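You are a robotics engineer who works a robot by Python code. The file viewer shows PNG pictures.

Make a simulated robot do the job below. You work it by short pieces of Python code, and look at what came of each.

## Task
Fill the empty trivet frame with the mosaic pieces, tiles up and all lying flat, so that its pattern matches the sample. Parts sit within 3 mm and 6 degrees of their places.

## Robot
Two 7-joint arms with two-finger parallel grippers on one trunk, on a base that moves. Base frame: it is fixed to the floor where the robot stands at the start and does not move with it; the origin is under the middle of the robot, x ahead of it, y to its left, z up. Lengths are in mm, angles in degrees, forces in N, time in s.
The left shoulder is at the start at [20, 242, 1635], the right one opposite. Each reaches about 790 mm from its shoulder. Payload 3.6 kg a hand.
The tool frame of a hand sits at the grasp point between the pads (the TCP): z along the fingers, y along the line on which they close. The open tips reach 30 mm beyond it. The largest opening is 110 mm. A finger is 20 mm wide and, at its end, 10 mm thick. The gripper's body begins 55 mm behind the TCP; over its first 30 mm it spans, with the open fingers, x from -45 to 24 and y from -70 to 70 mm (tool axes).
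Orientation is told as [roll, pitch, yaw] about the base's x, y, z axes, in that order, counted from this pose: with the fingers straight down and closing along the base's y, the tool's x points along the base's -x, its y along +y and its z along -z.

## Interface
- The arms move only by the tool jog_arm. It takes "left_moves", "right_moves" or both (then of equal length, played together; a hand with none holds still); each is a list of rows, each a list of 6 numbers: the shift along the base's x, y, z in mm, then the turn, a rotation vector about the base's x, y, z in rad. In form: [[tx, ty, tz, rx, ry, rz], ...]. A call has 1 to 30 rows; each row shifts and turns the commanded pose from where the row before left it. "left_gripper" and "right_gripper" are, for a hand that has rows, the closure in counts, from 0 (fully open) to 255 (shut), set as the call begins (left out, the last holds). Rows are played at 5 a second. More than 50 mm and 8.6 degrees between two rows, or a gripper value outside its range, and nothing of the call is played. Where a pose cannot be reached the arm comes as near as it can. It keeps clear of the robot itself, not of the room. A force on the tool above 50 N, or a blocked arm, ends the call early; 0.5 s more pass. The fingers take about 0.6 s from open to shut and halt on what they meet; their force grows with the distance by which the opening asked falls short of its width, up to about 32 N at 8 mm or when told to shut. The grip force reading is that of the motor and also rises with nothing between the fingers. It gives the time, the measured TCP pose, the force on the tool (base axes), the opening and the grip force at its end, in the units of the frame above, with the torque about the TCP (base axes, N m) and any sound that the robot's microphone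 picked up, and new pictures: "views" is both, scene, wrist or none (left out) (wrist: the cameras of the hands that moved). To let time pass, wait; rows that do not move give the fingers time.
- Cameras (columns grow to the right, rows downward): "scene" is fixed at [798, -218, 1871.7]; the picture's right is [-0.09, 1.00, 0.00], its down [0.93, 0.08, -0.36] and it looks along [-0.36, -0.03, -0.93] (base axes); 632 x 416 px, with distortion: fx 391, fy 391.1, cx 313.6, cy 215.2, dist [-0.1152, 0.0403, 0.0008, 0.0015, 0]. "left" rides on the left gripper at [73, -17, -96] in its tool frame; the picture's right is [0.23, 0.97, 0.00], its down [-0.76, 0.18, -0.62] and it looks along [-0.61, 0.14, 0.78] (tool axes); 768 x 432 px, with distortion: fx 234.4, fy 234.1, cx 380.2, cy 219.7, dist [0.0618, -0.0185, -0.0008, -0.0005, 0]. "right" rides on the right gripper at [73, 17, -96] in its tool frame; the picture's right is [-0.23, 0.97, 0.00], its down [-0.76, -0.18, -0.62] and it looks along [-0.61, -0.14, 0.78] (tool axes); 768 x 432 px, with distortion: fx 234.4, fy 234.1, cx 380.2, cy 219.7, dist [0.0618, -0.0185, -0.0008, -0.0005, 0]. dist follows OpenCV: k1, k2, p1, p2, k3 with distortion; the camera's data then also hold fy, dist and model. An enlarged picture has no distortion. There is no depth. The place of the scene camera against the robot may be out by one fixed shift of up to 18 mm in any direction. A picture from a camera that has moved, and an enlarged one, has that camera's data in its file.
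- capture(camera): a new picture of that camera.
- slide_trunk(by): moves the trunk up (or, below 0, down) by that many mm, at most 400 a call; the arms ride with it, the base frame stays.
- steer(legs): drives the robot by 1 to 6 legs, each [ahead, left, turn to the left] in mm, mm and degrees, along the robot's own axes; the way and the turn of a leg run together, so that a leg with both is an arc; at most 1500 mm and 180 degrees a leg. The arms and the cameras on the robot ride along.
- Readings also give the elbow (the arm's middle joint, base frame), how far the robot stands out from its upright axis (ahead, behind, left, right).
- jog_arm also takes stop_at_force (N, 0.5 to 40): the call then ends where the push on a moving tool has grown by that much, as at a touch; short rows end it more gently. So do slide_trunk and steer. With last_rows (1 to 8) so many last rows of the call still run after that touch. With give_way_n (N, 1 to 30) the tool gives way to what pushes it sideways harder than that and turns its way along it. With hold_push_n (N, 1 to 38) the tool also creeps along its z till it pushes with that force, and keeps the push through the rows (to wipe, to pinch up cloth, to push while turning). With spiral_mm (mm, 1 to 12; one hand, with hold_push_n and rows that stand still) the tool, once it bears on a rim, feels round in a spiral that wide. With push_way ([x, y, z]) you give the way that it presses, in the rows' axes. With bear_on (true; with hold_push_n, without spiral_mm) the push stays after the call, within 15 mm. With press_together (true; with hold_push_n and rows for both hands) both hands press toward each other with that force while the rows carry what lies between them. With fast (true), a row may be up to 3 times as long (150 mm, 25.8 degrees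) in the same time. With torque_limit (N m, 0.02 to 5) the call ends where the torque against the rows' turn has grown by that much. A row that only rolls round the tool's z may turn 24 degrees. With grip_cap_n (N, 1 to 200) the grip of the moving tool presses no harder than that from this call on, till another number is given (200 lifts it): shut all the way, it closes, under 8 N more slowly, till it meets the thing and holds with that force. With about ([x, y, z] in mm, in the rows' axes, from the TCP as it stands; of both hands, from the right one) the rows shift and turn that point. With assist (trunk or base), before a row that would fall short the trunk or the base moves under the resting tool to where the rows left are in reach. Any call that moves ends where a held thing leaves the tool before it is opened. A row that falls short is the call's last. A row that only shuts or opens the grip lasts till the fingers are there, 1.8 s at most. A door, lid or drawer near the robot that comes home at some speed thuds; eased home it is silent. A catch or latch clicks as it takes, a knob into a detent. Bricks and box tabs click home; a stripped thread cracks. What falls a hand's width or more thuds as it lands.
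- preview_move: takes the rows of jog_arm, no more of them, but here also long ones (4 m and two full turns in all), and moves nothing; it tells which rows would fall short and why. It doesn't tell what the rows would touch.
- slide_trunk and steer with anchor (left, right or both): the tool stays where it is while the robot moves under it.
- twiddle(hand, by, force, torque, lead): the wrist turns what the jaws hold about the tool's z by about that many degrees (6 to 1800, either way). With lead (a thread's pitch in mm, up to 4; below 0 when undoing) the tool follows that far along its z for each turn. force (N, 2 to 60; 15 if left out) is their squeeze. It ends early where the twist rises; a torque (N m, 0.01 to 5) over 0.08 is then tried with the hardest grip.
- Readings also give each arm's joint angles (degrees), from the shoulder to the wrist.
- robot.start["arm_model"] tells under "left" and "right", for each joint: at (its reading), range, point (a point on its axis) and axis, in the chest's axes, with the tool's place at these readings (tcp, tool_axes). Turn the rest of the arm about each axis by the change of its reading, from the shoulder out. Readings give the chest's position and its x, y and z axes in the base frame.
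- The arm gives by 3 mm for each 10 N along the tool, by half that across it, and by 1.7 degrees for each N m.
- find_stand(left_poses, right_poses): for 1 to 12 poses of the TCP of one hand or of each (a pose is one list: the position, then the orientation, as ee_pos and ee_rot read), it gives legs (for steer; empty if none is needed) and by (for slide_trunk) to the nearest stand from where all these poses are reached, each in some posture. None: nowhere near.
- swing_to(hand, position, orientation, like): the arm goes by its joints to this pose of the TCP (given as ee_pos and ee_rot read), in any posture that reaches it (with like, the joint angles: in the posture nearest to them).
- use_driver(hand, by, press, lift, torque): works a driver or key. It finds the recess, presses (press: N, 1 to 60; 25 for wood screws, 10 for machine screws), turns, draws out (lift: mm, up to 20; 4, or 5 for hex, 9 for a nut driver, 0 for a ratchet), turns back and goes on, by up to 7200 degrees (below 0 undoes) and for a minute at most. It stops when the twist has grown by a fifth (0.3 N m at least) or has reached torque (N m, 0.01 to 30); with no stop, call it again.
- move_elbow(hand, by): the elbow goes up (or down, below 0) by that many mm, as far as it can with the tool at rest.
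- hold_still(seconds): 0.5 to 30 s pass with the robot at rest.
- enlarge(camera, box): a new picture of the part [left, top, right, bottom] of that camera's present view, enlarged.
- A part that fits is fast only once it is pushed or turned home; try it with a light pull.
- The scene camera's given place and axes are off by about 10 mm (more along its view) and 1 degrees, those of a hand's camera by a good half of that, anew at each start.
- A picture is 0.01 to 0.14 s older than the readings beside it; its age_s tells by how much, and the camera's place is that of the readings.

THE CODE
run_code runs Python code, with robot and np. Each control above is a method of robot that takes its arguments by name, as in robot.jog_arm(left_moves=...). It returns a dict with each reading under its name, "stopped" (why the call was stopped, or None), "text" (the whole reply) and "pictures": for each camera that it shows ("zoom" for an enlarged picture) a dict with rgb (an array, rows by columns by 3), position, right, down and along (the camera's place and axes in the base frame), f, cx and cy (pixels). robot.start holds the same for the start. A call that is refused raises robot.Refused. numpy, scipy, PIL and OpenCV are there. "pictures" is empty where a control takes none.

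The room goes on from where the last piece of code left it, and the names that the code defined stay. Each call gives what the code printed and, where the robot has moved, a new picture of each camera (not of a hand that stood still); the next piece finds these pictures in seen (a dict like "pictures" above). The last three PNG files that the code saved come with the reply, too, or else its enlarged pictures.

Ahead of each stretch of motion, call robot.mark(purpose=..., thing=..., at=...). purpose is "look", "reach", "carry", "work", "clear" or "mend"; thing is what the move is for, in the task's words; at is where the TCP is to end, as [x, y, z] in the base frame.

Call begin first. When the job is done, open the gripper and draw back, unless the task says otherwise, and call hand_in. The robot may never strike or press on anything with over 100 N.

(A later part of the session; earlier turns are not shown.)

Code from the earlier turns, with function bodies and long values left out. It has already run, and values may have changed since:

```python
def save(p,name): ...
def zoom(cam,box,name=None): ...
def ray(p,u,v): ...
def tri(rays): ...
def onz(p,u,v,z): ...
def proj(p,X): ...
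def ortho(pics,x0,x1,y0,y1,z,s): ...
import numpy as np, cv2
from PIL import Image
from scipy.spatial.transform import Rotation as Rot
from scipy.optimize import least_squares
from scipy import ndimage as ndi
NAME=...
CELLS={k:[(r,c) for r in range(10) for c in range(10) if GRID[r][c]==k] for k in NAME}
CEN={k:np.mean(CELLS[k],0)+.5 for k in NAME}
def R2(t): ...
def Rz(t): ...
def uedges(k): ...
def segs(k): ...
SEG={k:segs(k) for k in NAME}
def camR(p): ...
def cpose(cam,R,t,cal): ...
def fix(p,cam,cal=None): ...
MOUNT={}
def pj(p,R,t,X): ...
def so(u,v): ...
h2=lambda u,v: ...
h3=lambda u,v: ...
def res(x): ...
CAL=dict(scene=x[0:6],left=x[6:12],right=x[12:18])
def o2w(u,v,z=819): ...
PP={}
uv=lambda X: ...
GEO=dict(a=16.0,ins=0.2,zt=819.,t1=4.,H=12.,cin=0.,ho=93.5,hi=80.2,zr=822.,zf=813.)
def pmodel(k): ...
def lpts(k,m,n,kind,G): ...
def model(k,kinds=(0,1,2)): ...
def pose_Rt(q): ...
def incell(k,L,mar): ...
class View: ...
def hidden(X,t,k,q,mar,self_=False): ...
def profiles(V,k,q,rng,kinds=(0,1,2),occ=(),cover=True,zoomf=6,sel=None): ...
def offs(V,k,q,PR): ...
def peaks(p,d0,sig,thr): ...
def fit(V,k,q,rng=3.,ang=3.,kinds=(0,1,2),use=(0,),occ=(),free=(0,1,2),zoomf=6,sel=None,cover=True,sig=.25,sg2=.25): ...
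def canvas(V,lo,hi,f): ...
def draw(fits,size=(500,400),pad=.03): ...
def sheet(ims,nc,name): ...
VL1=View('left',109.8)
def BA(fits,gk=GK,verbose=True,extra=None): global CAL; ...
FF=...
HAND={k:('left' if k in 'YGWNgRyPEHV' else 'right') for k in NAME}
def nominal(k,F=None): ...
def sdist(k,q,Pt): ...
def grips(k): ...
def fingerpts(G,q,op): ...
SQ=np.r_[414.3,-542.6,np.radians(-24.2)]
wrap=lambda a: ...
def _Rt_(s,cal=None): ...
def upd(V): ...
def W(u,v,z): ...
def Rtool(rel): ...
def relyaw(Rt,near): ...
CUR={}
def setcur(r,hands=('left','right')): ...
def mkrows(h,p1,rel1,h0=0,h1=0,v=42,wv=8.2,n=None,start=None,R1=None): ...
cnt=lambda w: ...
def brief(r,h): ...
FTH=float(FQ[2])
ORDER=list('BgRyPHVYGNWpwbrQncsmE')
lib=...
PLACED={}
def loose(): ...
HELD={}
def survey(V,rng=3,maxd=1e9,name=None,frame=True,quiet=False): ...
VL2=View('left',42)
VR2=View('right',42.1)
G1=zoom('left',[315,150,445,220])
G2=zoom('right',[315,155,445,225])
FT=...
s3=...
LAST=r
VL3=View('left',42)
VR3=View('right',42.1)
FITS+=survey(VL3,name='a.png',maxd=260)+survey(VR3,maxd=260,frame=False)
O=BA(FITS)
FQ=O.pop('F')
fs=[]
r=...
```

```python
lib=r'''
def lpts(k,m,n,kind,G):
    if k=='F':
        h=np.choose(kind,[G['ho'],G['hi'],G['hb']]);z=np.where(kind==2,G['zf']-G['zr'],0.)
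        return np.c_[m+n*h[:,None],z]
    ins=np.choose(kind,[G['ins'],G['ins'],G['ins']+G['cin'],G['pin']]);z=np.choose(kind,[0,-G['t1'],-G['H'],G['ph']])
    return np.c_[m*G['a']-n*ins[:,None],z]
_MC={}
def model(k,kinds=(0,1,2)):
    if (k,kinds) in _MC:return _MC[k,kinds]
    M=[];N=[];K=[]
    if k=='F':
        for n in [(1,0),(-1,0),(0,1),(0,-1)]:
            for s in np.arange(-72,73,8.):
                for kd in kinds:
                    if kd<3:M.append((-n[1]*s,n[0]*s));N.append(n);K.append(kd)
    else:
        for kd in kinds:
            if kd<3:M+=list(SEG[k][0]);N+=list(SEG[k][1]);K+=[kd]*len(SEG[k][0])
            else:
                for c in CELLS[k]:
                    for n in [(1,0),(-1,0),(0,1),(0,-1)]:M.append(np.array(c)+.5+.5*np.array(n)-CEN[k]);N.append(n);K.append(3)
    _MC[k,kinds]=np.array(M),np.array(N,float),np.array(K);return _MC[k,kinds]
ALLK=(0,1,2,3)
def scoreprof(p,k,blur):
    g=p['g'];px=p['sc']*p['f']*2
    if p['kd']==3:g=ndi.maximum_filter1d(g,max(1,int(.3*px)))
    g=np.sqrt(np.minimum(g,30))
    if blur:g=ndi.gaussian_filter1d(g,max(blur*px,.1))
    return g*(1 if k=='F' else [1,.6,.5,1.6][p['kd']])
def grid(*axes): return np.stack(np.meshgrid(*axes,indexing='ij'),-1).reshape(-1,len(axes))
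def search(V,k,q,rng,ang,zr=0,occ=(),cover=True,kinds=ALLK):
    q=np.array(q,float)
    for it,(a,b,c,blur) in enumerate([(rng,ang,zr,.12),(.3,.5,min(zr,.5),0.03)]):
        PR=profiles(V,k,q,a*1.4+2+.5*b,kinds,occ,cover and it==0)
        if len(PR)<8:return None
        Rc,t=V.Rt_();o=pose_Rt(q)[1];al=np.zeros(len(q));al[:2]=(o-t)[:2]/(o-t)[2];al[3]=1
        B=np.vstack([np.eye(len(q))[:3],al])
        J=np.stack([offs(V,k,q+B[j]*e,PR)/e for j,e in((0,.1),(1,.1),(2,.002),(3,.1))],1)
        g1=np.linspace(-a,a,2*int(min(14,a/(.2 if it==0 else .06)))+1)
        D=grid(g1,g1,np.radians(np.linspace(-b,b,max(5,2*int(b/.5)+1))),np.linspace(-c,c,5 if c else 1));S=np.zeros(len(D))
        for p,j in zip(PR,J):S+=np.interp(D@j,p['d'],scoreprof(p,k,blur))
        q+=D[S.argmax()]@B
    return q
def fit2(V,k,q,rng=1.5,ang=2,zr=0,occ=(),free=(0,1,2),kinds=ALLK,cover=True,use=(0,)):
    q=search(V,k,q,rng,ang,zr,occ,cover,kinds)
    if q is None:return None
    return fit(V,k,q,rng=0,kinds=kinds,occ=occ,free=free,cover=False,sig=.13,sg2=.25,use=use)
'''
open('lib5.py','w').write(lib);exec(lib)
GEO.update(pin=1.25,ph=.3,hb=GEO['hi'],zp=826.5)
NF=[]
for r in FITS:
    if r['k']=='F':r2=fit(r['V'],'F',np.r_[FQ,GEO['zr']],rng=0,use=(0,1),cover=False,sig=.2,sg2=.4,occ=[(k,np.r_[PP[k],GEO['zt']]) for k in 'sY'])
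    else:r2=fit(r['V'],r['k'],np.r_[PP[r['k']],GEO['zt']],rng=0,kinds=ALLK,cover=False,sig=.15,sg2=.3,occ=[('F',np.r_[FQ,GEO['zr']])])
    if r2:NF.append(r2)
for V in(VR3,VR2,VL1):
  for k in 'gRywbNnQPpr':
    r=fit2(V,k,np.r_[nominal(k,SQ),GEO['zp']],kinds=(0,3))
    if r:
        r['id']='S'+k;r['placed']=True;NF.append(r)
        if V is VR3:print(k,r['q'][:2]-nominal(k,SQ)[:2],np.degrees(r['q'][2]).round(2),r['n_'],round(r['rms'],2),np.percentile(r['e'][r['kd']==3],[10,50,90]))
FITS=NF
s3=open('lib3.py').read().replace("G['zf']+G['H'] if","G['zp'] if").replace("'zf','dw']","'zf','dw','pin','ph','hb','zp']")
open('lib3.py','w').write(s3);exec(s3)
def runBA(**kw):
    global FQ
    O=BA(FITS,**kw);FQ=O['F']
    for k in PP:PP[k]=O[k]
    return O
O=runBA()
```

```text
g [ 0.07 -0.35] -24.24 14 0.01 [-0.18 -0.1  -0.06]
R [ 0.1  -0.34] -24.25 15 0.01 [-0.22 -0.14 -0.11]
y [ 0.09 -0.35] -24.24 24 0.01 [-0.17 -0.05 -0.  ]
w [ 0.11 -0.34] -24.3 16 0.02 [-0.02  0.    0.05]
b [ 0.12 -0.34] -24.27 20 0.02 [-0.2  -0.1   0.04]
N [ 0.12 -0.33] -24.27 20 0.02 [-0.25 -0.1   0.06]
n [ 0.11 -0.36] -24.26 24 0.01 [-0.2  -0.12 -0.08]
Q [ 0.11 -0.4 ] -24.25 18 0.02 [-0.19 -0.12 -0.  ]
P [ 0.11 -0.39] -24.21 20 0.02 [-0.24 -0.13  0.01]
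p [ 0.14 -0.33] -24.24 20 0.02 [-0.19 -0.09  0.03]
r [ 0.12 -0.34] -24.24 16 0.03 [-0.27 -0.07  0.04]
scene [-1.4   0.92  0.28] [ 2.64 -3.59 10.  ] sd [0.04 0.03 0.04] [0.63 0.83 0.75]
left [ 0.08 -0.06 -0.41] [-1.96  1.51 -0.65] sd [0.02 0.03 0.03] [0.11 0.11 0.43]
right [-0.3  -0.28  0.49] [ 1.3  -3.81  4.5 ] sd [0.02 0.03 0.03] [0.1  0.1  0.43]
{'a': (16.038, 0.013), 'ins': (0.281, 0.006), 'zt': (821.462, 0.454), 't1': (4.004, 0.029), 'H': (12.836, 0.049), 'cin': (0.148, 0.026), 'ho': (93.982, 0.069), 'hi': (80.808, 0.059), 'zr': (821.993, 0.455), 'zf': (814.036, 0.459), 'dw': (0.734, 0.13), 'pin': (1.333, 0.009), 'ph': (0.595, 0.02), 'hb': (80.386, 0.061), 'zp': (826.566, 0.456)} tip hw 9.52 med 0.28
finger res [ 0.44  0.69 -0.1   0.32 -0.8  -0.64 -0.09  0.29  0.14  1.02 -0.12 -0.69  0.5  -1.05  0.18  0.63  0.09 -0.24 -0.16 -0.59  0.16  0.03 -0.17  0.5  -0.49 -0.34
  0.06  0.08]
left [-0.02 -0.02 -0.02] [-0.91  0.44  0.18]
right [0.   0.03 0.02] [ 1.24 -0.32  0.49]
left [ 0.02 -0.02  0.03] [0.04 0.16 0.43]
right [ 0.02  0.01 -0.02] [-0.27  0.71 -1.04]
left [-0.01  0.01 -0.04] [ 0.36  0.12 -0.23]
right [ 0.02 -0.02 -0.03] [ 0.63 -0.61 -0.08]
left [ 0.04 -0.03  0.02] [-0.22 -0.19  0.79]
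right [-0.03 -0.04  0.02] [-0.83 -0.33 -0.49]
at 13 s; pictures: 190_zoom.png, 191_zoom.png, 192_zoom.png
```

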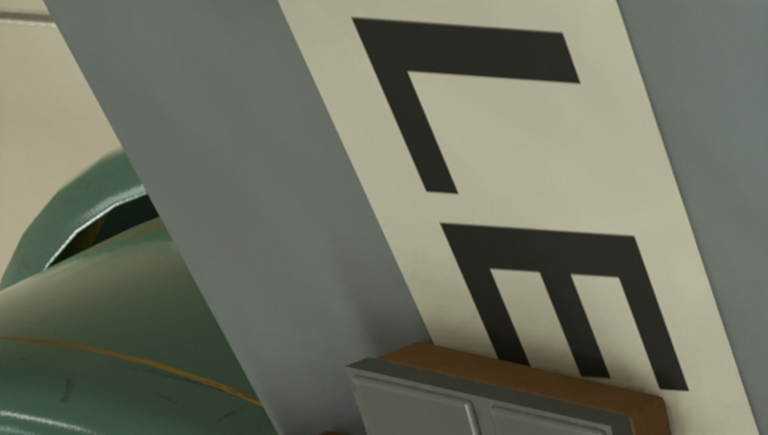

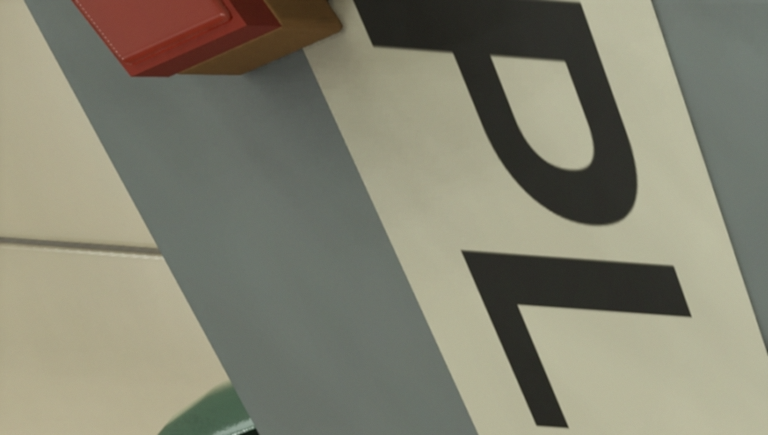

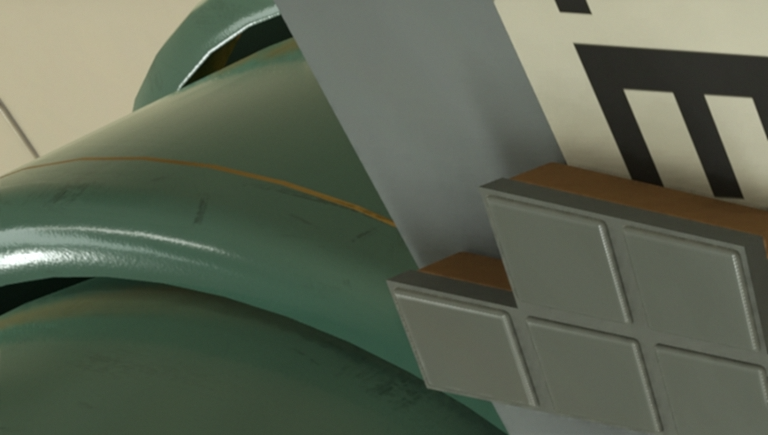

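```python
for V in(VR2,VL1):
    n0=len(V.tiles);V.tiles=[p for p in V.tiles if np.linalg.norm(p['position']-V.t0)<5];print(n0,len(V.tiles))
FITS=[r for r in FITS if not(r.get('placed') and r['V'] is not VR3)]
O=runBA(verbose=False)
_cover=View.cover
def cover(s,X,mar_mm=7,zoomf=6):
    if getattr(s,'live',False):_cover(s,X,mar_mm,zoomf)
View.cover=cover
lib=r'''
LIVE=[]
def newview(h):
    V=View(h,CUR[h]['w'] if h!='scene' else None);V.live=True;LIVE.append(V);return V
def jog(h,rows,grip=None,**kw):
    global LAST
    for V in LIVE:V.live=False
    LIVE.clear()
    for i in range(0,len(rows),30):
        a={h+'_moves':rows[i:i+30]}
        if grip is not None:a[h+'_gripper']=grip
        r=robot.jog_arm(**a,**kw)
        CUR[h]['rel']+=np.degrees(sum(x[5] for x in rows[i:i+30]));setcur(r);LAST=r;brief(r,h)
        ex=[l for l in r['text'].split('\n') if not l.startswith(('t:','left_','right_','trunk travel','robot x','stands out','chest '))]
        if ex:print('  !!',ex)
        if r['stopped']:raise RuntimeError('stopped: %s'%r['stopped'])
    return r
def known(V,what,maxd):
    R,t=V.Rt_();c=(t[:2]+V.tcp[:2])/2;O=[]
    if 'L' in what:O+=[(k,np.r_[PP[k],GEO['zt']]) for k in loose()]
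    if 'P' in what:O+=[(k,np.r_[PLACED[k][:3],GEO['zp']]) for k in PLACED]
    O=[o for o in O if np.linalg.norm(o[1][:2]-c)<maxd]
    if 'F' in what:O.append(('F',np.r_[FQ,GEO['zr']]))
    return O,(lambda X,m,n,kd:np.linalg.norm(X[:,:2]-c,axis=1)<maxd+25)
def occs(k,q,extra=()):
    O=[(j,np.r_[PP[j],GEO['zt']]) for j in loose()]+[(j,np.r_[PLACED[j][:3],GEO['zp']]) for j in PLACED]
    return [o for o in O if o[0]!=k and np.linalg.norm(o[1][:2]-q[:2])<(160 if k=='F' else 85)]+([('F',np.r_[FQ,GEO['zr']])] if k!='F' else [])+list(extra)
def locate(V,what='LPF',maxd=130,held=None,rng=2.6,quiet=False):
    V.dv=np.zeros(6);upd(V);O,sel=known(V,what,maxd)
    ex=lambda:[(held,heldpose(V))] if held else []
    for it,(a,st,blur) in enumerate([(rng,.2,.15),(.3,.06,.03)]):
        g=np.arange(-a,a+.01,st);D=grid(g,g,g);S=np.zeros(len(D))
        for k,q in O:
            PR=profiles(V,k,q,a*2+1.5,ALLK,occs(k,q,ex()),it==0,sel=sel)
            if len(PR)<3:continue
            J=np.stack([-offs(V,k,q+np.eye(4)[j]*.1,PR)/.1 for j in(0,1,3)],1)
            for p,j in zip(PR,J):S+=np.interp(D@j,p['d'],scoreprof(p,k,blur))
        V.dv[3:]+=D[S.argmax()];upd(V)
    for it in range(2):
        M=[]
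        for k,q in O:
            PR=profiles(V,k,q,1.5,ALLK,occs(k,q,ex()),False,sel=sel)
            if len(PR)<3:continue
            d=np.array([peaks(p,0,max(.17*p['sc'],1.3/p['f']),1.5 if k=='F' else 3) for p in PR]);g=np.isfinite(d);offs(V,k,q,PR);A=PR[0]['_A']
            if g.sum()<3:continue
            sc=np.array([p['sc'] for p in PR])[g]
            M.append(dict(V=V,k=k,q=q,m=A[0][g],n=A[1][g],kd=A[2][g],xy=(A[3]+A[4]*d[:,None])[g],nn=A[4][g],sc=sc,f=np.array([p['f'] for p in PR])[g],X=np.array([p['X'] for p in PR])[g],e=d[g]/sc))
        X,xy,nn=[np.vstack([m[x] for m in M]) for x in('X','xy','nn')]
        sg=np.concatenate([np.where(m['kd']==0,.6,2.5) if m['k']!='F' else np.choose(m['kd'],[1.5,2.5,2.]) for m in M])
        def f(dv):
            V.dv=dv;e=((V.nrm(X)-xy)*nn).sum(1)*1400/sg
            return np.r_[np.sign(e)*np.sqrt(2*np.log1p(e*e/2)),dv/np.array([.0005,.0005,.001,.8,.8,.8])]
        s=least_squares(f,V.dv.copy(),x_scale=[.005]*3+[1]*3);V.dv=s.x.copy();upd(V)
    sd=np.sqrt(np.diag(np.linalg.inv(s.jac.T@s.jac)))
    for m in M:m['e']=-((V.nrm(m['X'])-m['xy'])*m['nn']).sum(1)/m['sc']
    if not quiet:print(' loc',np.degrees(V.dv[:3]),V.dv[3:],'sd',sd[3:],' '.join('%s:%d/%.2f'%(m['k'],(m['kd']==0).sum(),np.median(np.abs(m['e'][m['kd']==0]))) for m in M if (m['kd']==0).any()),'tcp',V.tcp,'tilt',tilt(V))
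    V.M=M
    if V.live:CUR[V.cam].update(p=V.tcp.copy(),R=V.Rt.copy(),rel=relyaw(V.Rt,CUR[V.cam]['rel']))
    return M
def tilt(V): return np.degrees([V.Rt[1,2],-V.Rt[0,2]])
INH={}
def toq(R,o):
    z=R[:,2];rv=np.cross([0,0,1],z);rv*=np.arcsin(np.linalg.norm(rv))/max(np.linalg.norm(rv),1e-12);M=Rot.from_rotvec(rv).as_matrix().T@R
    return np.r_[o[:2],np.arctan2(M[1,0],M[0,0]),o[2],rv[:2]]
def heldpose(V):
    R,o=INH[V.cam];return toq(V.Rt@R,V.tcp+V.Rt@o)
def sethold(V,q):
    R,o=pose_Rt(q);INH[V.cam]=(V.Rt.T@R,V.Rt.T@(o-V.tcp))
PLAN={}
def choose(k,ax,pk,rel,g=None,w=None):
    G=min([G for G in grips(k) if G['ax']==ax and (w is None or G['w']==w)],key=lambda G:G['cost']);G=dict(G,rel=rel)
    if g is not None:G['g']=np.array(g,float)
    ns={'c':4,'r':4,'w':4,'B':2,'E':2}.get(k,1)
    e=[wrap(rel+np.degrees(PP[k][2]-FTH)+360*i/ns-pk) for i in range(ns)];i=int(np.argmin(np.abs(e)));assert abs(e[i])<3,e
    G.update(sym=2*np.pi*i/ns,pk=pk+e[i]);PLAN[k]=G
DEP=5.
def pickpose(k,q=None):
    G=PLAN[k];q=PP[k] if q is None else q
    return np.r_[q[:2]+R2(q[2]+G['sym'])@G['g'],GEO['zt']+30-G.get('dep',DEP)],G['pk']+wrap(G['rel']+np.degrees(q[2]+G['sym']-FTH)-G['pk'])
def check(h,rows):
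    if len(rows)>30:
        a=np.array(rows+[[0]*6]*(len(rows)%2));rows=(a[::2]+a[1::2]).tolist()
    t=robot.preview_move(**{h+'_moves':rows})['text']
    if 'every row is in reach' not in t:raise RuntimeError(t)
def thing(k): return NAME[k]+' mosaic piece'
def approach(k,h0=55,h1=35,op=10):
    h=HAND[k];p,rel=pickpose(k);rows=mkrows(h,p+[0,0,14],rel,h0,h1);check(h,rows)
    robot.mark(purpose='reach',thing=thing(k),at=p.tolist());jog(h,rows,cnt(PLAN[k]['w']+op))
    V=newview(h);locate(V,maxd=150);print(' err',V.tcp-p-[0,0,14],round(CUR[h]['rel']-rel,2));return V
'''
open('lib6.py','w').write(lib);exec(lib)
src=open('lib2.py').read().replace("[(255,0,255),(0,255,255),(255,255,0)][kd]","[(255,0,255),(0,255,255),(255,255,0),(0,255,0)][kd]");open('lib2.py','w').write(src)
exec(src[src.index('def draw('):])
choose('B',0,56,90)
V=approach('B',h0=0,h1=25)
Image.fromarray(draw(V.M,(1400,900))).save('a.png')
```

```text
23 17
24 19
right t 14.6 stop None pos [553.1, -572.5, 858.9] rot [0.2, 0.1, 33.1] F [0.3, -0.4, -0.5] w 42.1 gf 0.0 q [  41.   33.  -40.   71.   80. -106.   -2.]
  !! ["right joints allow a turn about the tool's z of: [180.0, -170.0]"]
 loc [-0.03  0.    0.03] [-1.   -0.99  0.62] sd [0.06 0.07 0.05] B:20/0.02 r:16/0.04 tcp [ 552.41 -572.21  858.48] tilt [0.15 0.33]
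 err [-1.03  1.33 -1.99] 0.21
at 15 s; pictures: scene, right, a.png
```

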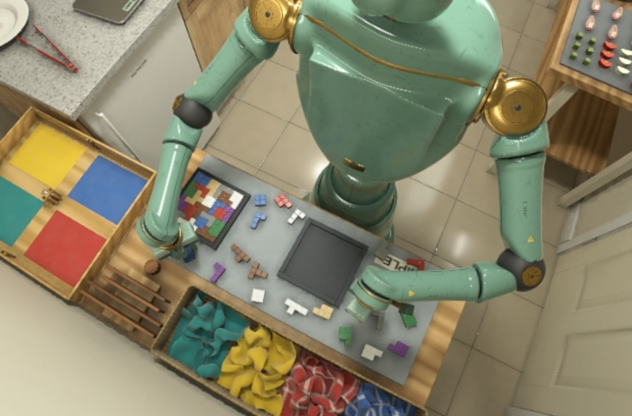

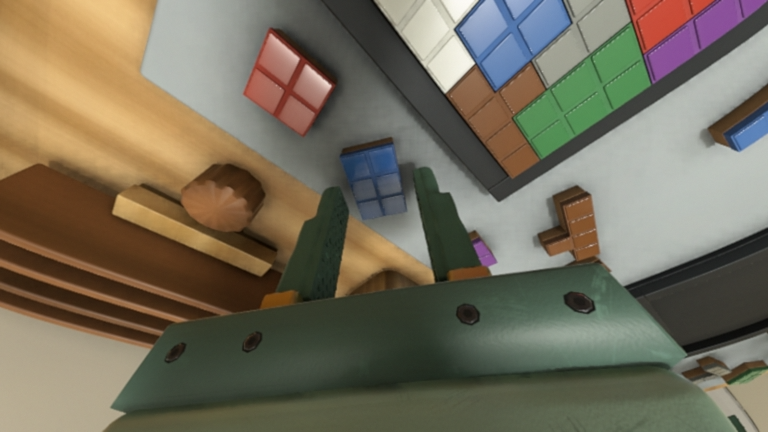

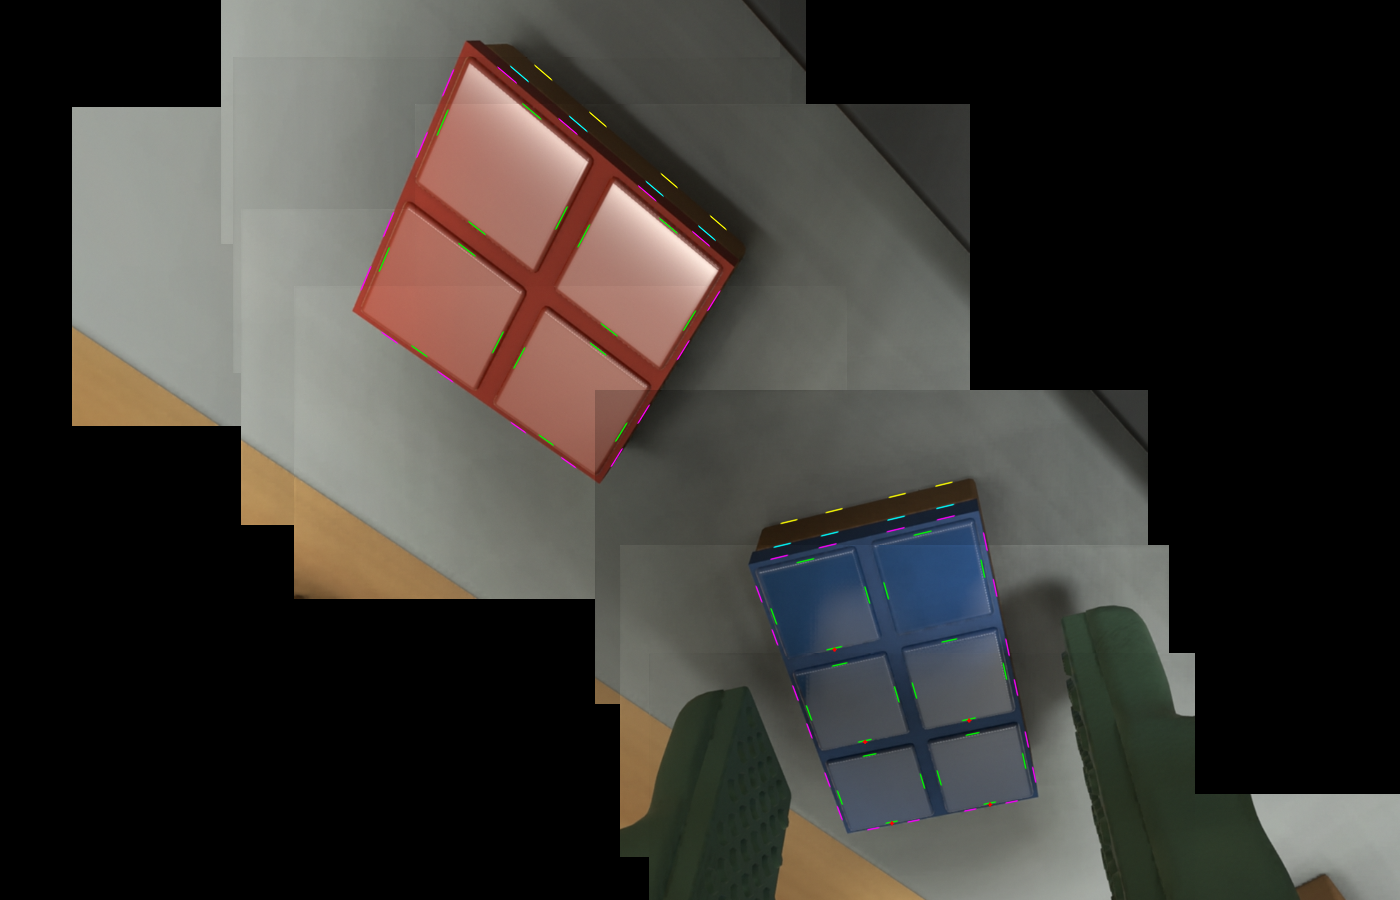

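```python
lib=r'''
def fine(h,p1,R1,nz=3,hold=0):
    c=CUR[h];d=np.array(p1)-c['p'];rv=Rot.from_matrix(R1@c['R'].T).as_rotvec()
    wl={1:[1],2:[1,0],3:[.7,.3,0],4:[.75,.25,0,0],5:[.75,.25,0,0,0]}[nz];wz={1:[1],2:[.5,.5],3:[.3,.45,.25],4:[.12,.3,.36,.22],5:[.08,.16,.3,.3,.16]}[nz]
    return [[float(x) for x in np.r_[d[:2]*a,d[2]*b,rv*a]] for a,b in zip(wl,wz)]+[[0.]*6]*hold
def inhand(V,k,rng=1.,ang=1.5,zr=.8,free=(0,1,2,3,4,5)):
    q0=heldpose(V);r=fit2(V,k,q0,rng=rng,ang=ang,zr=zr,free=free,occ=occs(k,q0));q=r['q'];sethold(V,q);R,o=INH[V.cam]
    print(' held',k,'dq',q[[0,1,3]]-q0[[0,1,3]],'dyaw %.2f'%np.degrees(q[2]-q0[2]),'tilt',np.degrees(q[4:]),'z %.2f'%q[3],'in tool',o,'n',r['n_'],'rms %.3f'%r['rms']);V.H=r
    return r
'''
open('lib7.py','w').write(lib);exec(lib)
FITS+=V.M
k='B';h='right';p,rel=pickpose(k)
jog(h,fine(h,p,Rtool(rel)))
V=newview(h);locate(V,maxd=150);print(' err',V.tcp-p,round(CUR[h]['rel']-rel,2))
sethold(V,np.r_[PP[k]+[0,0,PLAN[k]['sym']],GEO['zt']])
jog(h,[[0.]*6],255,grip_cap_n=12);HELD[h]=k
V=newview(h);locate(V,maxd=180,held=k);inhand(V,k)
Image.fromarray(draw([V.H],(1200,900),.12)).save('a.png')
```

```text
right t 15.5 stop None pos [553.5, -573.4, 847.1] rot [0.0, -0.3, 33.0] F [-0.5, -0.2, 0.2] w 42.1 gf 0.1 q [  41.   32.  -40.   69.   78. -103.   -5.]
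  !! ["right joints allow a turn about the tool's z of: [240.0, -170.0]"]
 loc [-0.02  0.01  0.08] [-0.47 -0.39 -0.23] sd [0.06 0.06 0.05] B:20/0.04 p:3/0.03 r:16/0.02 tcp [ 553.69 -574.25  847.05] tilt [ 0.14 -0.18]
 err [ 0.26 -0.71  0.58] 0.18
right t 17.0 stop None pos [553.5, -573.5, 847.3] rot [-0.1, 0.0, 33.1] F [-0.6, 0.5, -0.4] w 30.5 gf 9.4 q [  41.   32.  -40.   69.   78. -103.   -5.]
  !! ["right joints allow a turn about the tool's z of: [240.0, -170.0]"]
 loc [-0.03  0.02  0.05] [ 0.07 -0.08 -0.71] sd [0.06 0.06 0.05] p:5/0.08 r:16/0.01 m:18/0.04 tcp [ 553.55 -574.07  847.1 ] tilt [-0.11 -0.12]
 held B dq [ 0.47 -0.7   0.18] dyaw 0.06 tilt [0.11 0.05] z 821.70 in tool [-0.08 -0.12 25.4 ] n 10 rms 0.006
at 17 s; pictures: scene, right, a.png
```

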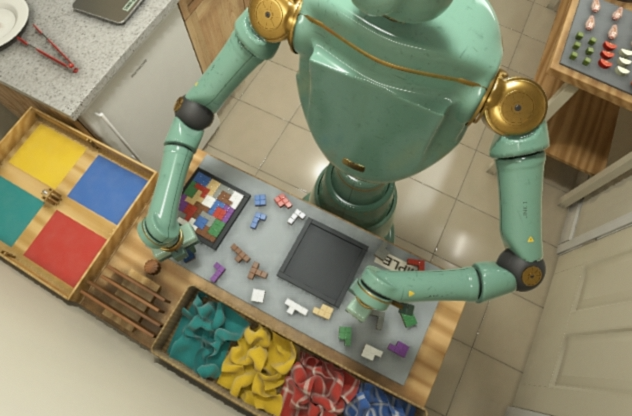

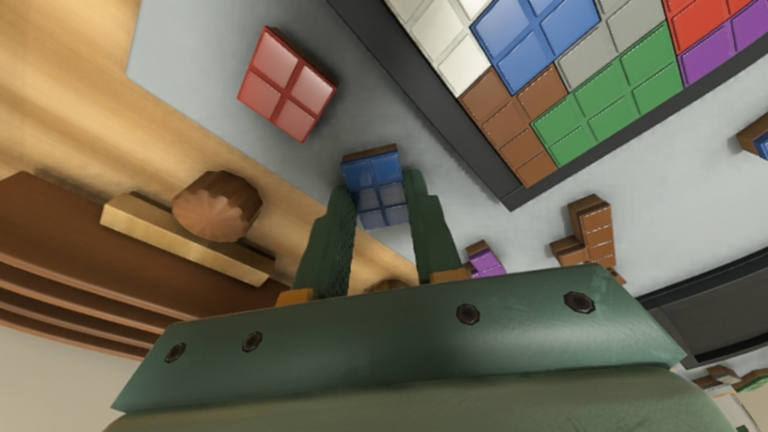

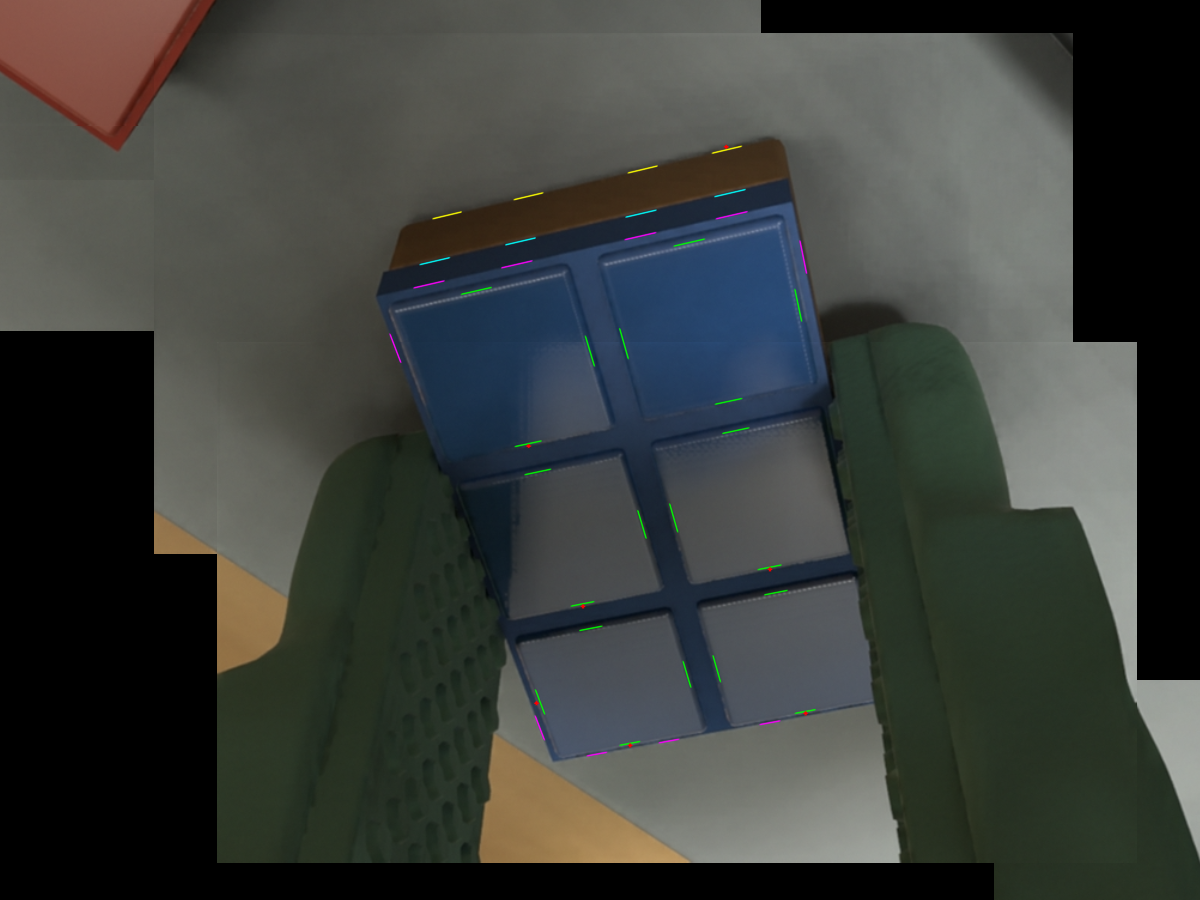

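```python
lib=r'''
def toolfor(h,q,ztop):
    R,o=INH[h];Rp,op=pose_Rt(np.r_[q[:3],ztop]);Rt=Rp@R.T;return op-Rt@o,Rt
HOV=15.5
def carry(k,h0=60,h1=40,settle=0):
    h=HAND[k];p,Rt=toolfor(h,nominal(k),GEO['zp']+HOV+1.5);rel=relyaw(Rt,PLAN[k]['rel'])
    rows=mkrows(h,p,rel,h0,h1,R1=Rt,v=36);check(h,rows)
    robot.mark(purpose='carry',thing=thing(k),at=(p-[0,0,HOV-3]).tolist());jog(h,rows+[[0.]*6]*min(settle,30-len(rows)))
def relerr(k,q,tgt=None):
    n=nominal(k) if tgt is None else tgt;return np.r_[R2(-FTH)@(q[:2]-n[:2]),wrap(np.degrees(q[2]-n[2]))]
'''
exec(lib)
s6=open('lib6.py').read().replace("'stands out','chest ')","'stands out','chest ','left joints allow','right joints allow')");open('lib6.py','w').write(s6);exec(s6[s6.index('def jog('):s6.index('def known')])
q=heldpose(V);r=fit2(V,k,np.r_[q[:3],GEO['zt']],rng=.5);sethold(V,r['q']);print(INH[h][1],r['rms'])
carry('B')
for i in range(4):
    if i: r=robot.hold_still(seconds=.6);setcur(r)
    V=newview(h);locate(V,'PF',maxd=130,held=k);r=inhand(V,k,free=(0,1,2),zr=0);print(relerr(k,r['q']))
Image.fromarray(draw(V.M+[V.H],(1400,900),.12)).save('a.png')
```

```text
[-0.21 -0.16 25.62] 0.041983571363141466
right t 20.1 stop None pos [464.9, -222.2, 869.1] rot [0.0, 0.2, 67.0] F [0.5, -0.2, 0.2] w 30.5 gf 9.8 q [  32.   16.  -69.  109.   79. -130.   32.]
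 loc [-0.  0. -0.] [ 0.49 -0.08 -0.9 ] sd [0.1  0.11 0.18] F:23/0.01 tcp [ 464.86 -223.35  869.5 ] tilt [-0.14  0.07]
 held B dq [-0.   -0.03  0.  ] dyaw -0.02 tilt [-0.12  0.24] z 843.88 in tool [-0.18 -0.17 25.62] n 10 rms 0.038
[ 2.46 -0.29 -0.18]
 loc [-0.    0.   -0.01] [ 0.59 -0.09 -0.81] sd [0.1  0.11 0.18] F:23/0.01 tcp [ 464.93 -223.58  869.6 ] tilt [-0.12  0.08]
 held B dq [ 0.01 -0.    0.  ] dyaw -0.01 tilt [-0.1   0.24] z 843.98 in tool [-0.18 -0.18 25.62] n 10 rms 0.039
[ 2.62 -0.47 -0.24]
 loc [-0.    0.   -0.01] [ 0.52 -0.07 -0.83] sd [0.1  0.1  0.17] F:23/0.01 tcp [ 464.96 -223.68  869.58] tilt [-0.13  0.08]
 held B dq [ 0. -0.  0.] dyaw -0.00 tilt [-0.11  0.24] z 843.95 in tool [-0.18 -0.18 25.62] n 10 rms 0.039
[ 2.69 -0.55 -0.25]
 loc [-0.    0.   -0.01] [ 0.52 -0.05 -0.83] sd [0.1  0.1  0.17] F:23/0.01 tcp [ 464.96 -223.65  869.58] tilt [-0.13  0.08]
 held B dq [-0. -0.  0.] dyaw -0.01 tilt [-0.11  0.24] z 843.95 in tool [-0.18 -0.18 25.62] n 10 rms 0.038
[ 2.68 -0.53 -0.26]
at 22 s; pictures: scene, right, a.png
```

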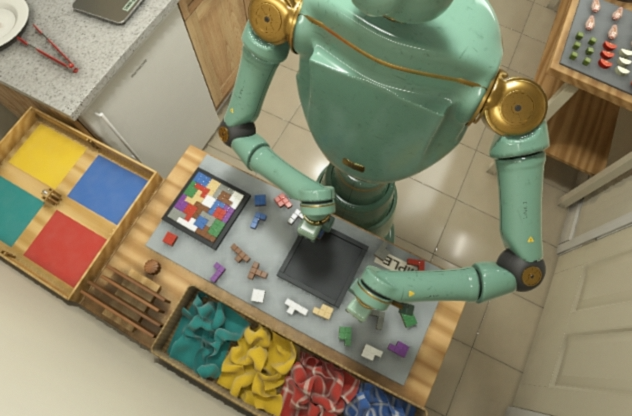

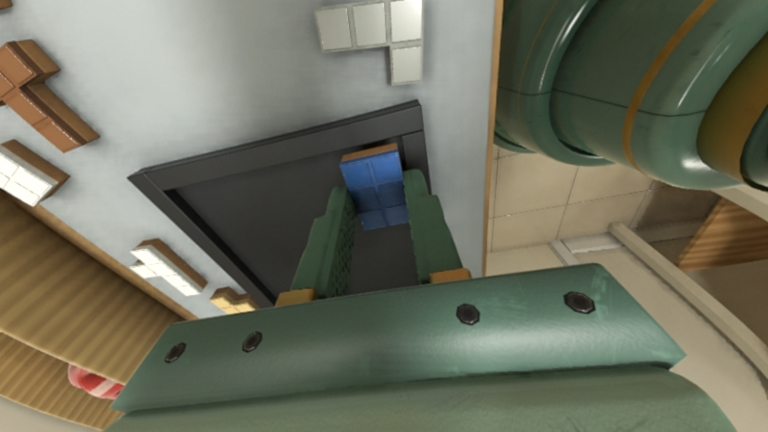

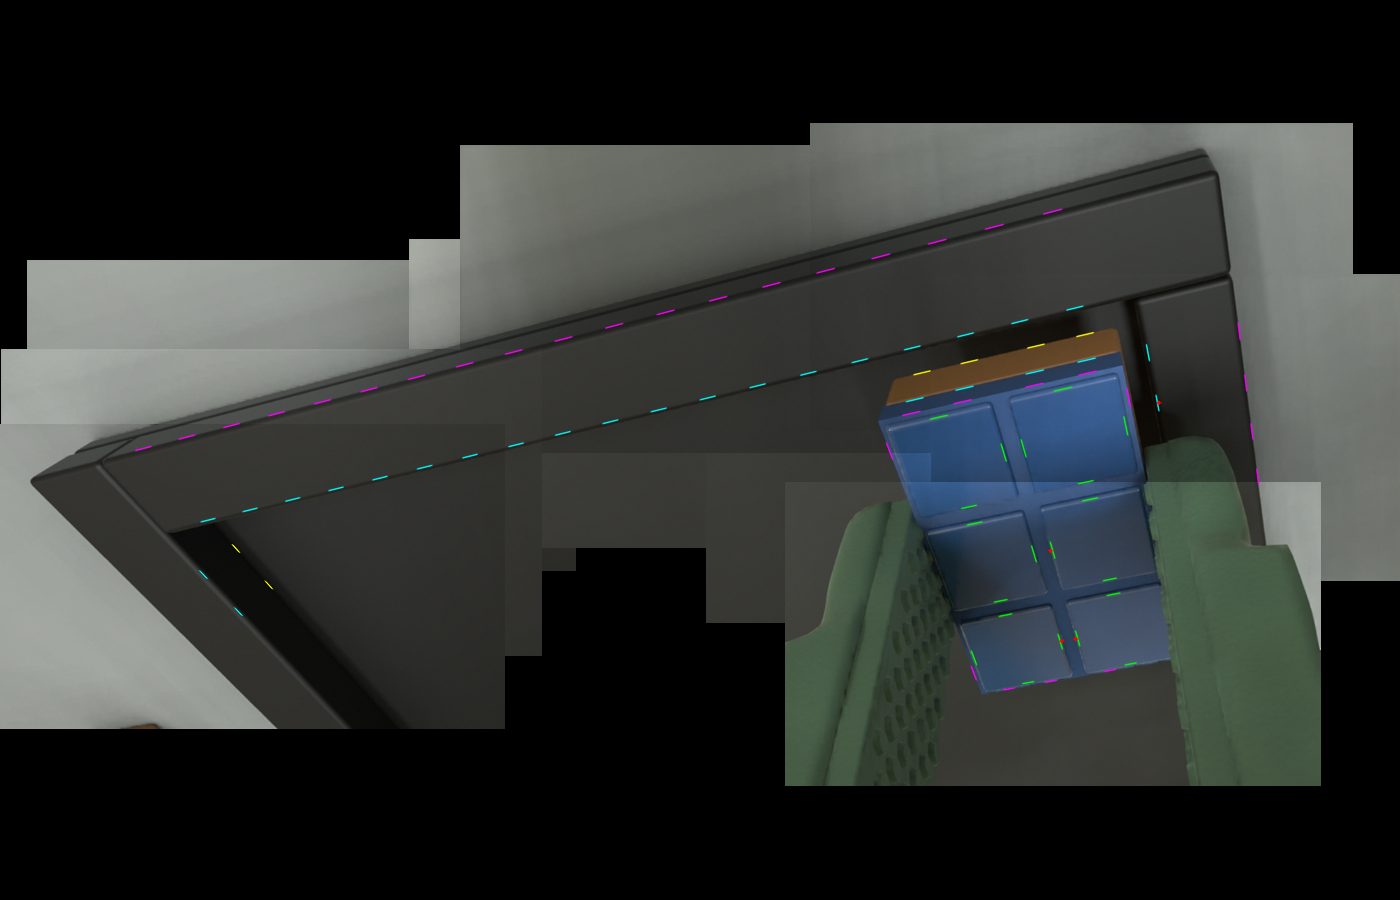

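```python
FITS+=locate(V,'LF',maxd=200,held=k);O=runBA()
r=inhand(V,k);print(relerr(k,r['q']))
def off(q,du,dv,dy=0): return q+np.r_[R2(FTH)@[du,dv],np.radians(dy)]
def meas(k,what='PF',maxd=130,free=(0,1,2)):
    V=newview(HAND[k]);locate(V,what,maxd=maxd,held=k);r=inhand(V,k,free=free,zr=0);print(' => off nominal',relerr(k,r['q']),'above seat %.2f'%(r['q'][3]-GEO['zp']));return V
p,Rt=toolfor(h,off(nominal(k),1,1),GEO['zp']+10)
jog(h,fine(h,p,Rt,3,hold=3));V=meas(k,'LF',200)
```

```text
loc [0.02 0.02 0.08] [ 0.54 -0.34 -0.67] sd [0.07 0.07 0.09] s:12/0.02 F:40/0.12 tcp [ 464.86 -223.85  869.74] tilt [-0.11  0.09]
scene [-1.4   0.92  0.27] [ 2.79 -3.62  9.9 ] sd [0.04 0.03 0.04] [0.62 0.82 0.72]
left [ 0.08 -0.05 -0.42] [-1.98  1.52 -0.78] sd [0.02 0.03 0.03] [0.11 0.11 0.41]
right [-0.3  -0.26  0.47] [ 1.23 -3.79  4.38] sd [0.02 0.03 0.03] [0.1 0.1 0.4]
{'a': (16.038, 0.012), 'ins': (0.281, 0.006), 'zt': (821.591, 0.414), 't1': (4.008, 0.028), 'H': (12.838, 0.049), 'cin': (0.148, 0.025), 'ho': (94.008, 0.064), 'hi': (80.807, 0.055), 'zr': (822.105, 0.415), 'zf': (814.172, 0.418), 'dw': (0.77, 0.124), 'pin': (1.342, 0.008), 'ph': (0.596, 0.02), 'hb': (80.388, 0.057), 'zp': (826.653, 0.421)} tip hw 9.53 med 0.28
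finger res [ 0.53  0.63 -0.06  0.27 -0.88 -0.58 -0.19  0.35  0.2   0.91 -0.1  -0.76  0.5  -0.91  0.13  0.76  0.02 -0.28 -0.08 -0.53  0.21  0.08 -0.19  0.48 -0.55 -0.34
  0.25  0.1 ]
left [-0.02 -0.02 -0.02] [-0.97  0.51  0.17]
right [-0.01  0.03  0.01] [ 1.37 -0.22  0.5 ]
left [ 0.02 -0.03  0.03] [0.02 0.29 0.43]
right [ 0.01  0.01 -0.03] [-0.1   0.82 -1.08]
left [-0.01  0.01 -0.04] [ 0.26  0.21 -0.2 ]
right [ 0.01 -0.03 -0.05] [ 0.71 -0.42 -0.06]
left [ 0.04 -0.03  0.02] [-0.33 -0.07  0.81]
right [-0.02 -0.02  0.04] [-0.59 -0.28 -0.48]
right [-0.02  0.01  0.01] [-0.88 -0.8   0.69]
right [0.03 0.02 0.02] [ 0.55 -0.05 -0.76]
 held B dq [-0.13 -0.15  0.32] dyaw -0.02 tilt [-0.4   0.05] z 844.36 in tool [ 0.02 -0.11 25.31] n 10 rms 0.023
[ 2.61 -0.72 -0.28]
right t 23.2 stop None pos [463.5, -219.8, 861.1] rot [-0.2, -0.6, 67.4] F [0.4, 0.6, -1.1] w 30.5 gf 9.5 q [  30.   16.  -69.  109.   76. -127.   29.]
 loc [-0.01  0.01 -0.04] [ 0.24 -1.29  0.56] sd [0.06 0.07 0.09] s:11/0.03 F:40/0.19 tcp [ 463.44 -220.26  861.72] tilt [ 0.47 -0.34]
 held B dq [0.   0.02 0.  ] dyaw 0.01 tilt [ 0.16 -0.38] z 836.41 in tool [ 0.   -0.11 25.31] n 10 rms 0.014
 => off nominal [0.02 2.07 0.01] above seat 9.76
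at 23 s; pictures: scene, right, 314_zoom.png, 315_zoom.png, 316_zoom.png
```

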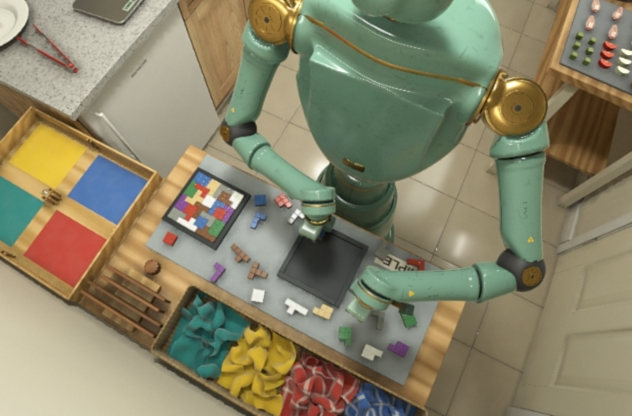

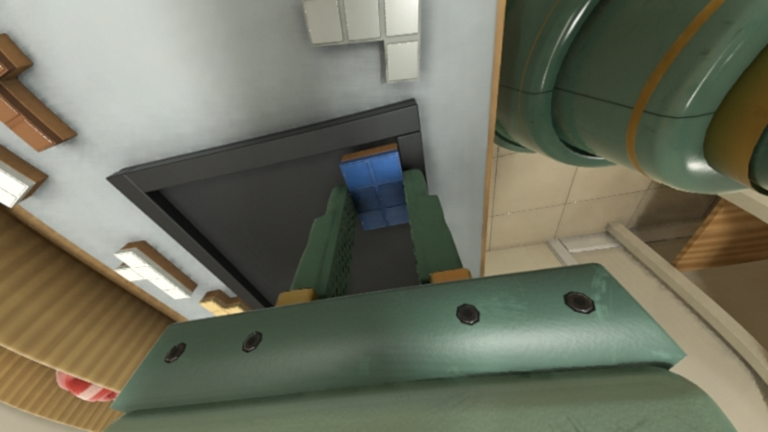

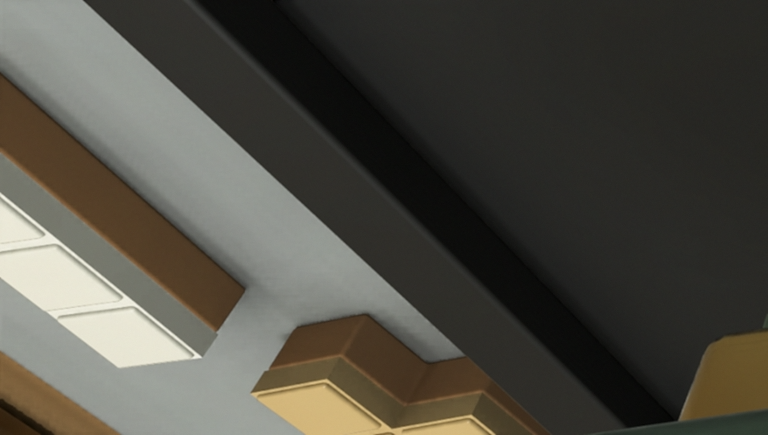

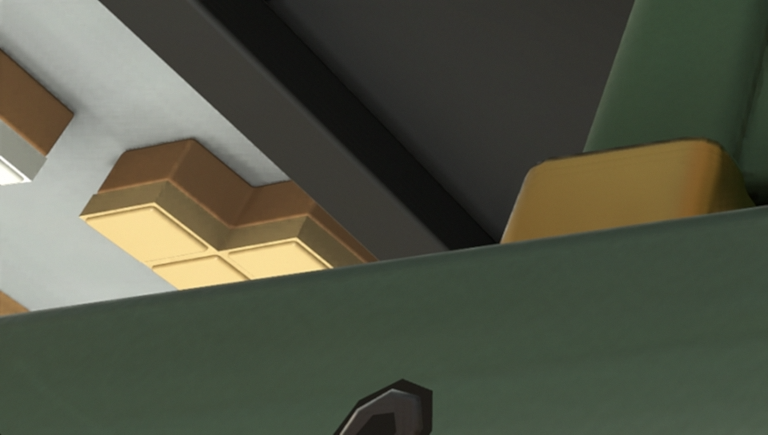

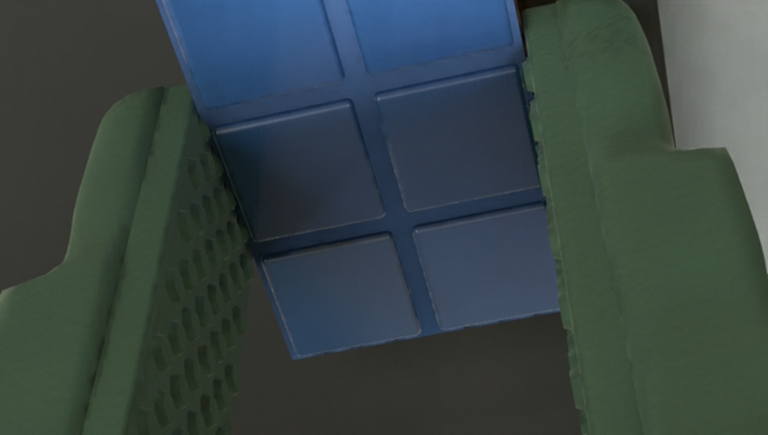

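```python
LOG=[]
def step(k,du,dv,dz,dyaw=0,n=1,hold=3,what='PF',maxd=130):
    h=HAND[k];p0=CUR[h]['p'].copy();R0=CUR[h]['R'].copy();q0=np.array(LAST[h+'_joint angles']);o=INH[h][1]
    row=np.r_[R2(FTH)@[du,dv],dz,0,0,np.radians(dyaw)]/n
    jog(h,[row.tolist()]*n+[[0.]*6]*hold);V=meas(k,what,maxd)
    d=V.tcp+V.Rt@o-p0-R0@o;rv=np.degrees(Rot.from_matrix(V.Rt@R0.T).as_rotvec());dq=np.array(LAST[h+'_joint angles'])-q0
    print(' cmd',(du,dv,dz,dyaw),'got',np.r_[R2(-FTH)@d[:2],d[2]],'rot(uvz)',np.r_[R2(-FTH)@rv[:2],rv[2]],'dq',dq,'elbow',LAST[h+'_elbow'],'chest',LAST['chest position']);return V
print(LAST['right_joint angles'],LAST['right_elbow'],LAST['chest position'])
V=step(k,.5,-1.2,-1.0,what='LF',maxd=200)
```

```text
[30.5, 15.7, -69.0, 108.7, 76.1, -127.3, 29.2] [273.7, -437.3, 1016.1] [231.2, -94.6, 1287.0]
right t 24.1 stop None pos [463.7, -221.4, 861.1] rot [-0.3, -0.6, 67.4] F [0.2, 0.1, -0.4] w 30.5 gf 9.4 q [  30.   16.  -69.  109.   76. -127.   29.]
 loc [-0.01  0.02 -0.03] [ 0.5  -1.19  0.5 ] sd [0.06 0.07 0.09] s:11/0.03 F:39/0.20 tcp [ 462.77 -221.48  861.11] tilt [ 0.39 -0.38]
 held B dq [-0.01 -0.03  0.  ] dyaw -0.00 tilt [ 0.09 -0.43] z 835.81 in tool [ 0.03 -0.11 25.31] n 10 rms 0.026
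 => off nominal [-0.09  0.64  0.01] above seat 9.15
 cmd (0.5, -1.2, -1.0, 0) got [-0.11 -1.4  -0.61] rot(uvz) [-0.05 -0.07  0.  ] dq [-0.1  0.2  0.   0.2 -0.1  0.2 -0.1] elbow [267.6, -437.5, 1013.8] chest [231.2, -94.6, 1287.0]
at 24 s; pictures: scene, 338_zoom.png, 339_zoom.png, 340_zoom.png
```

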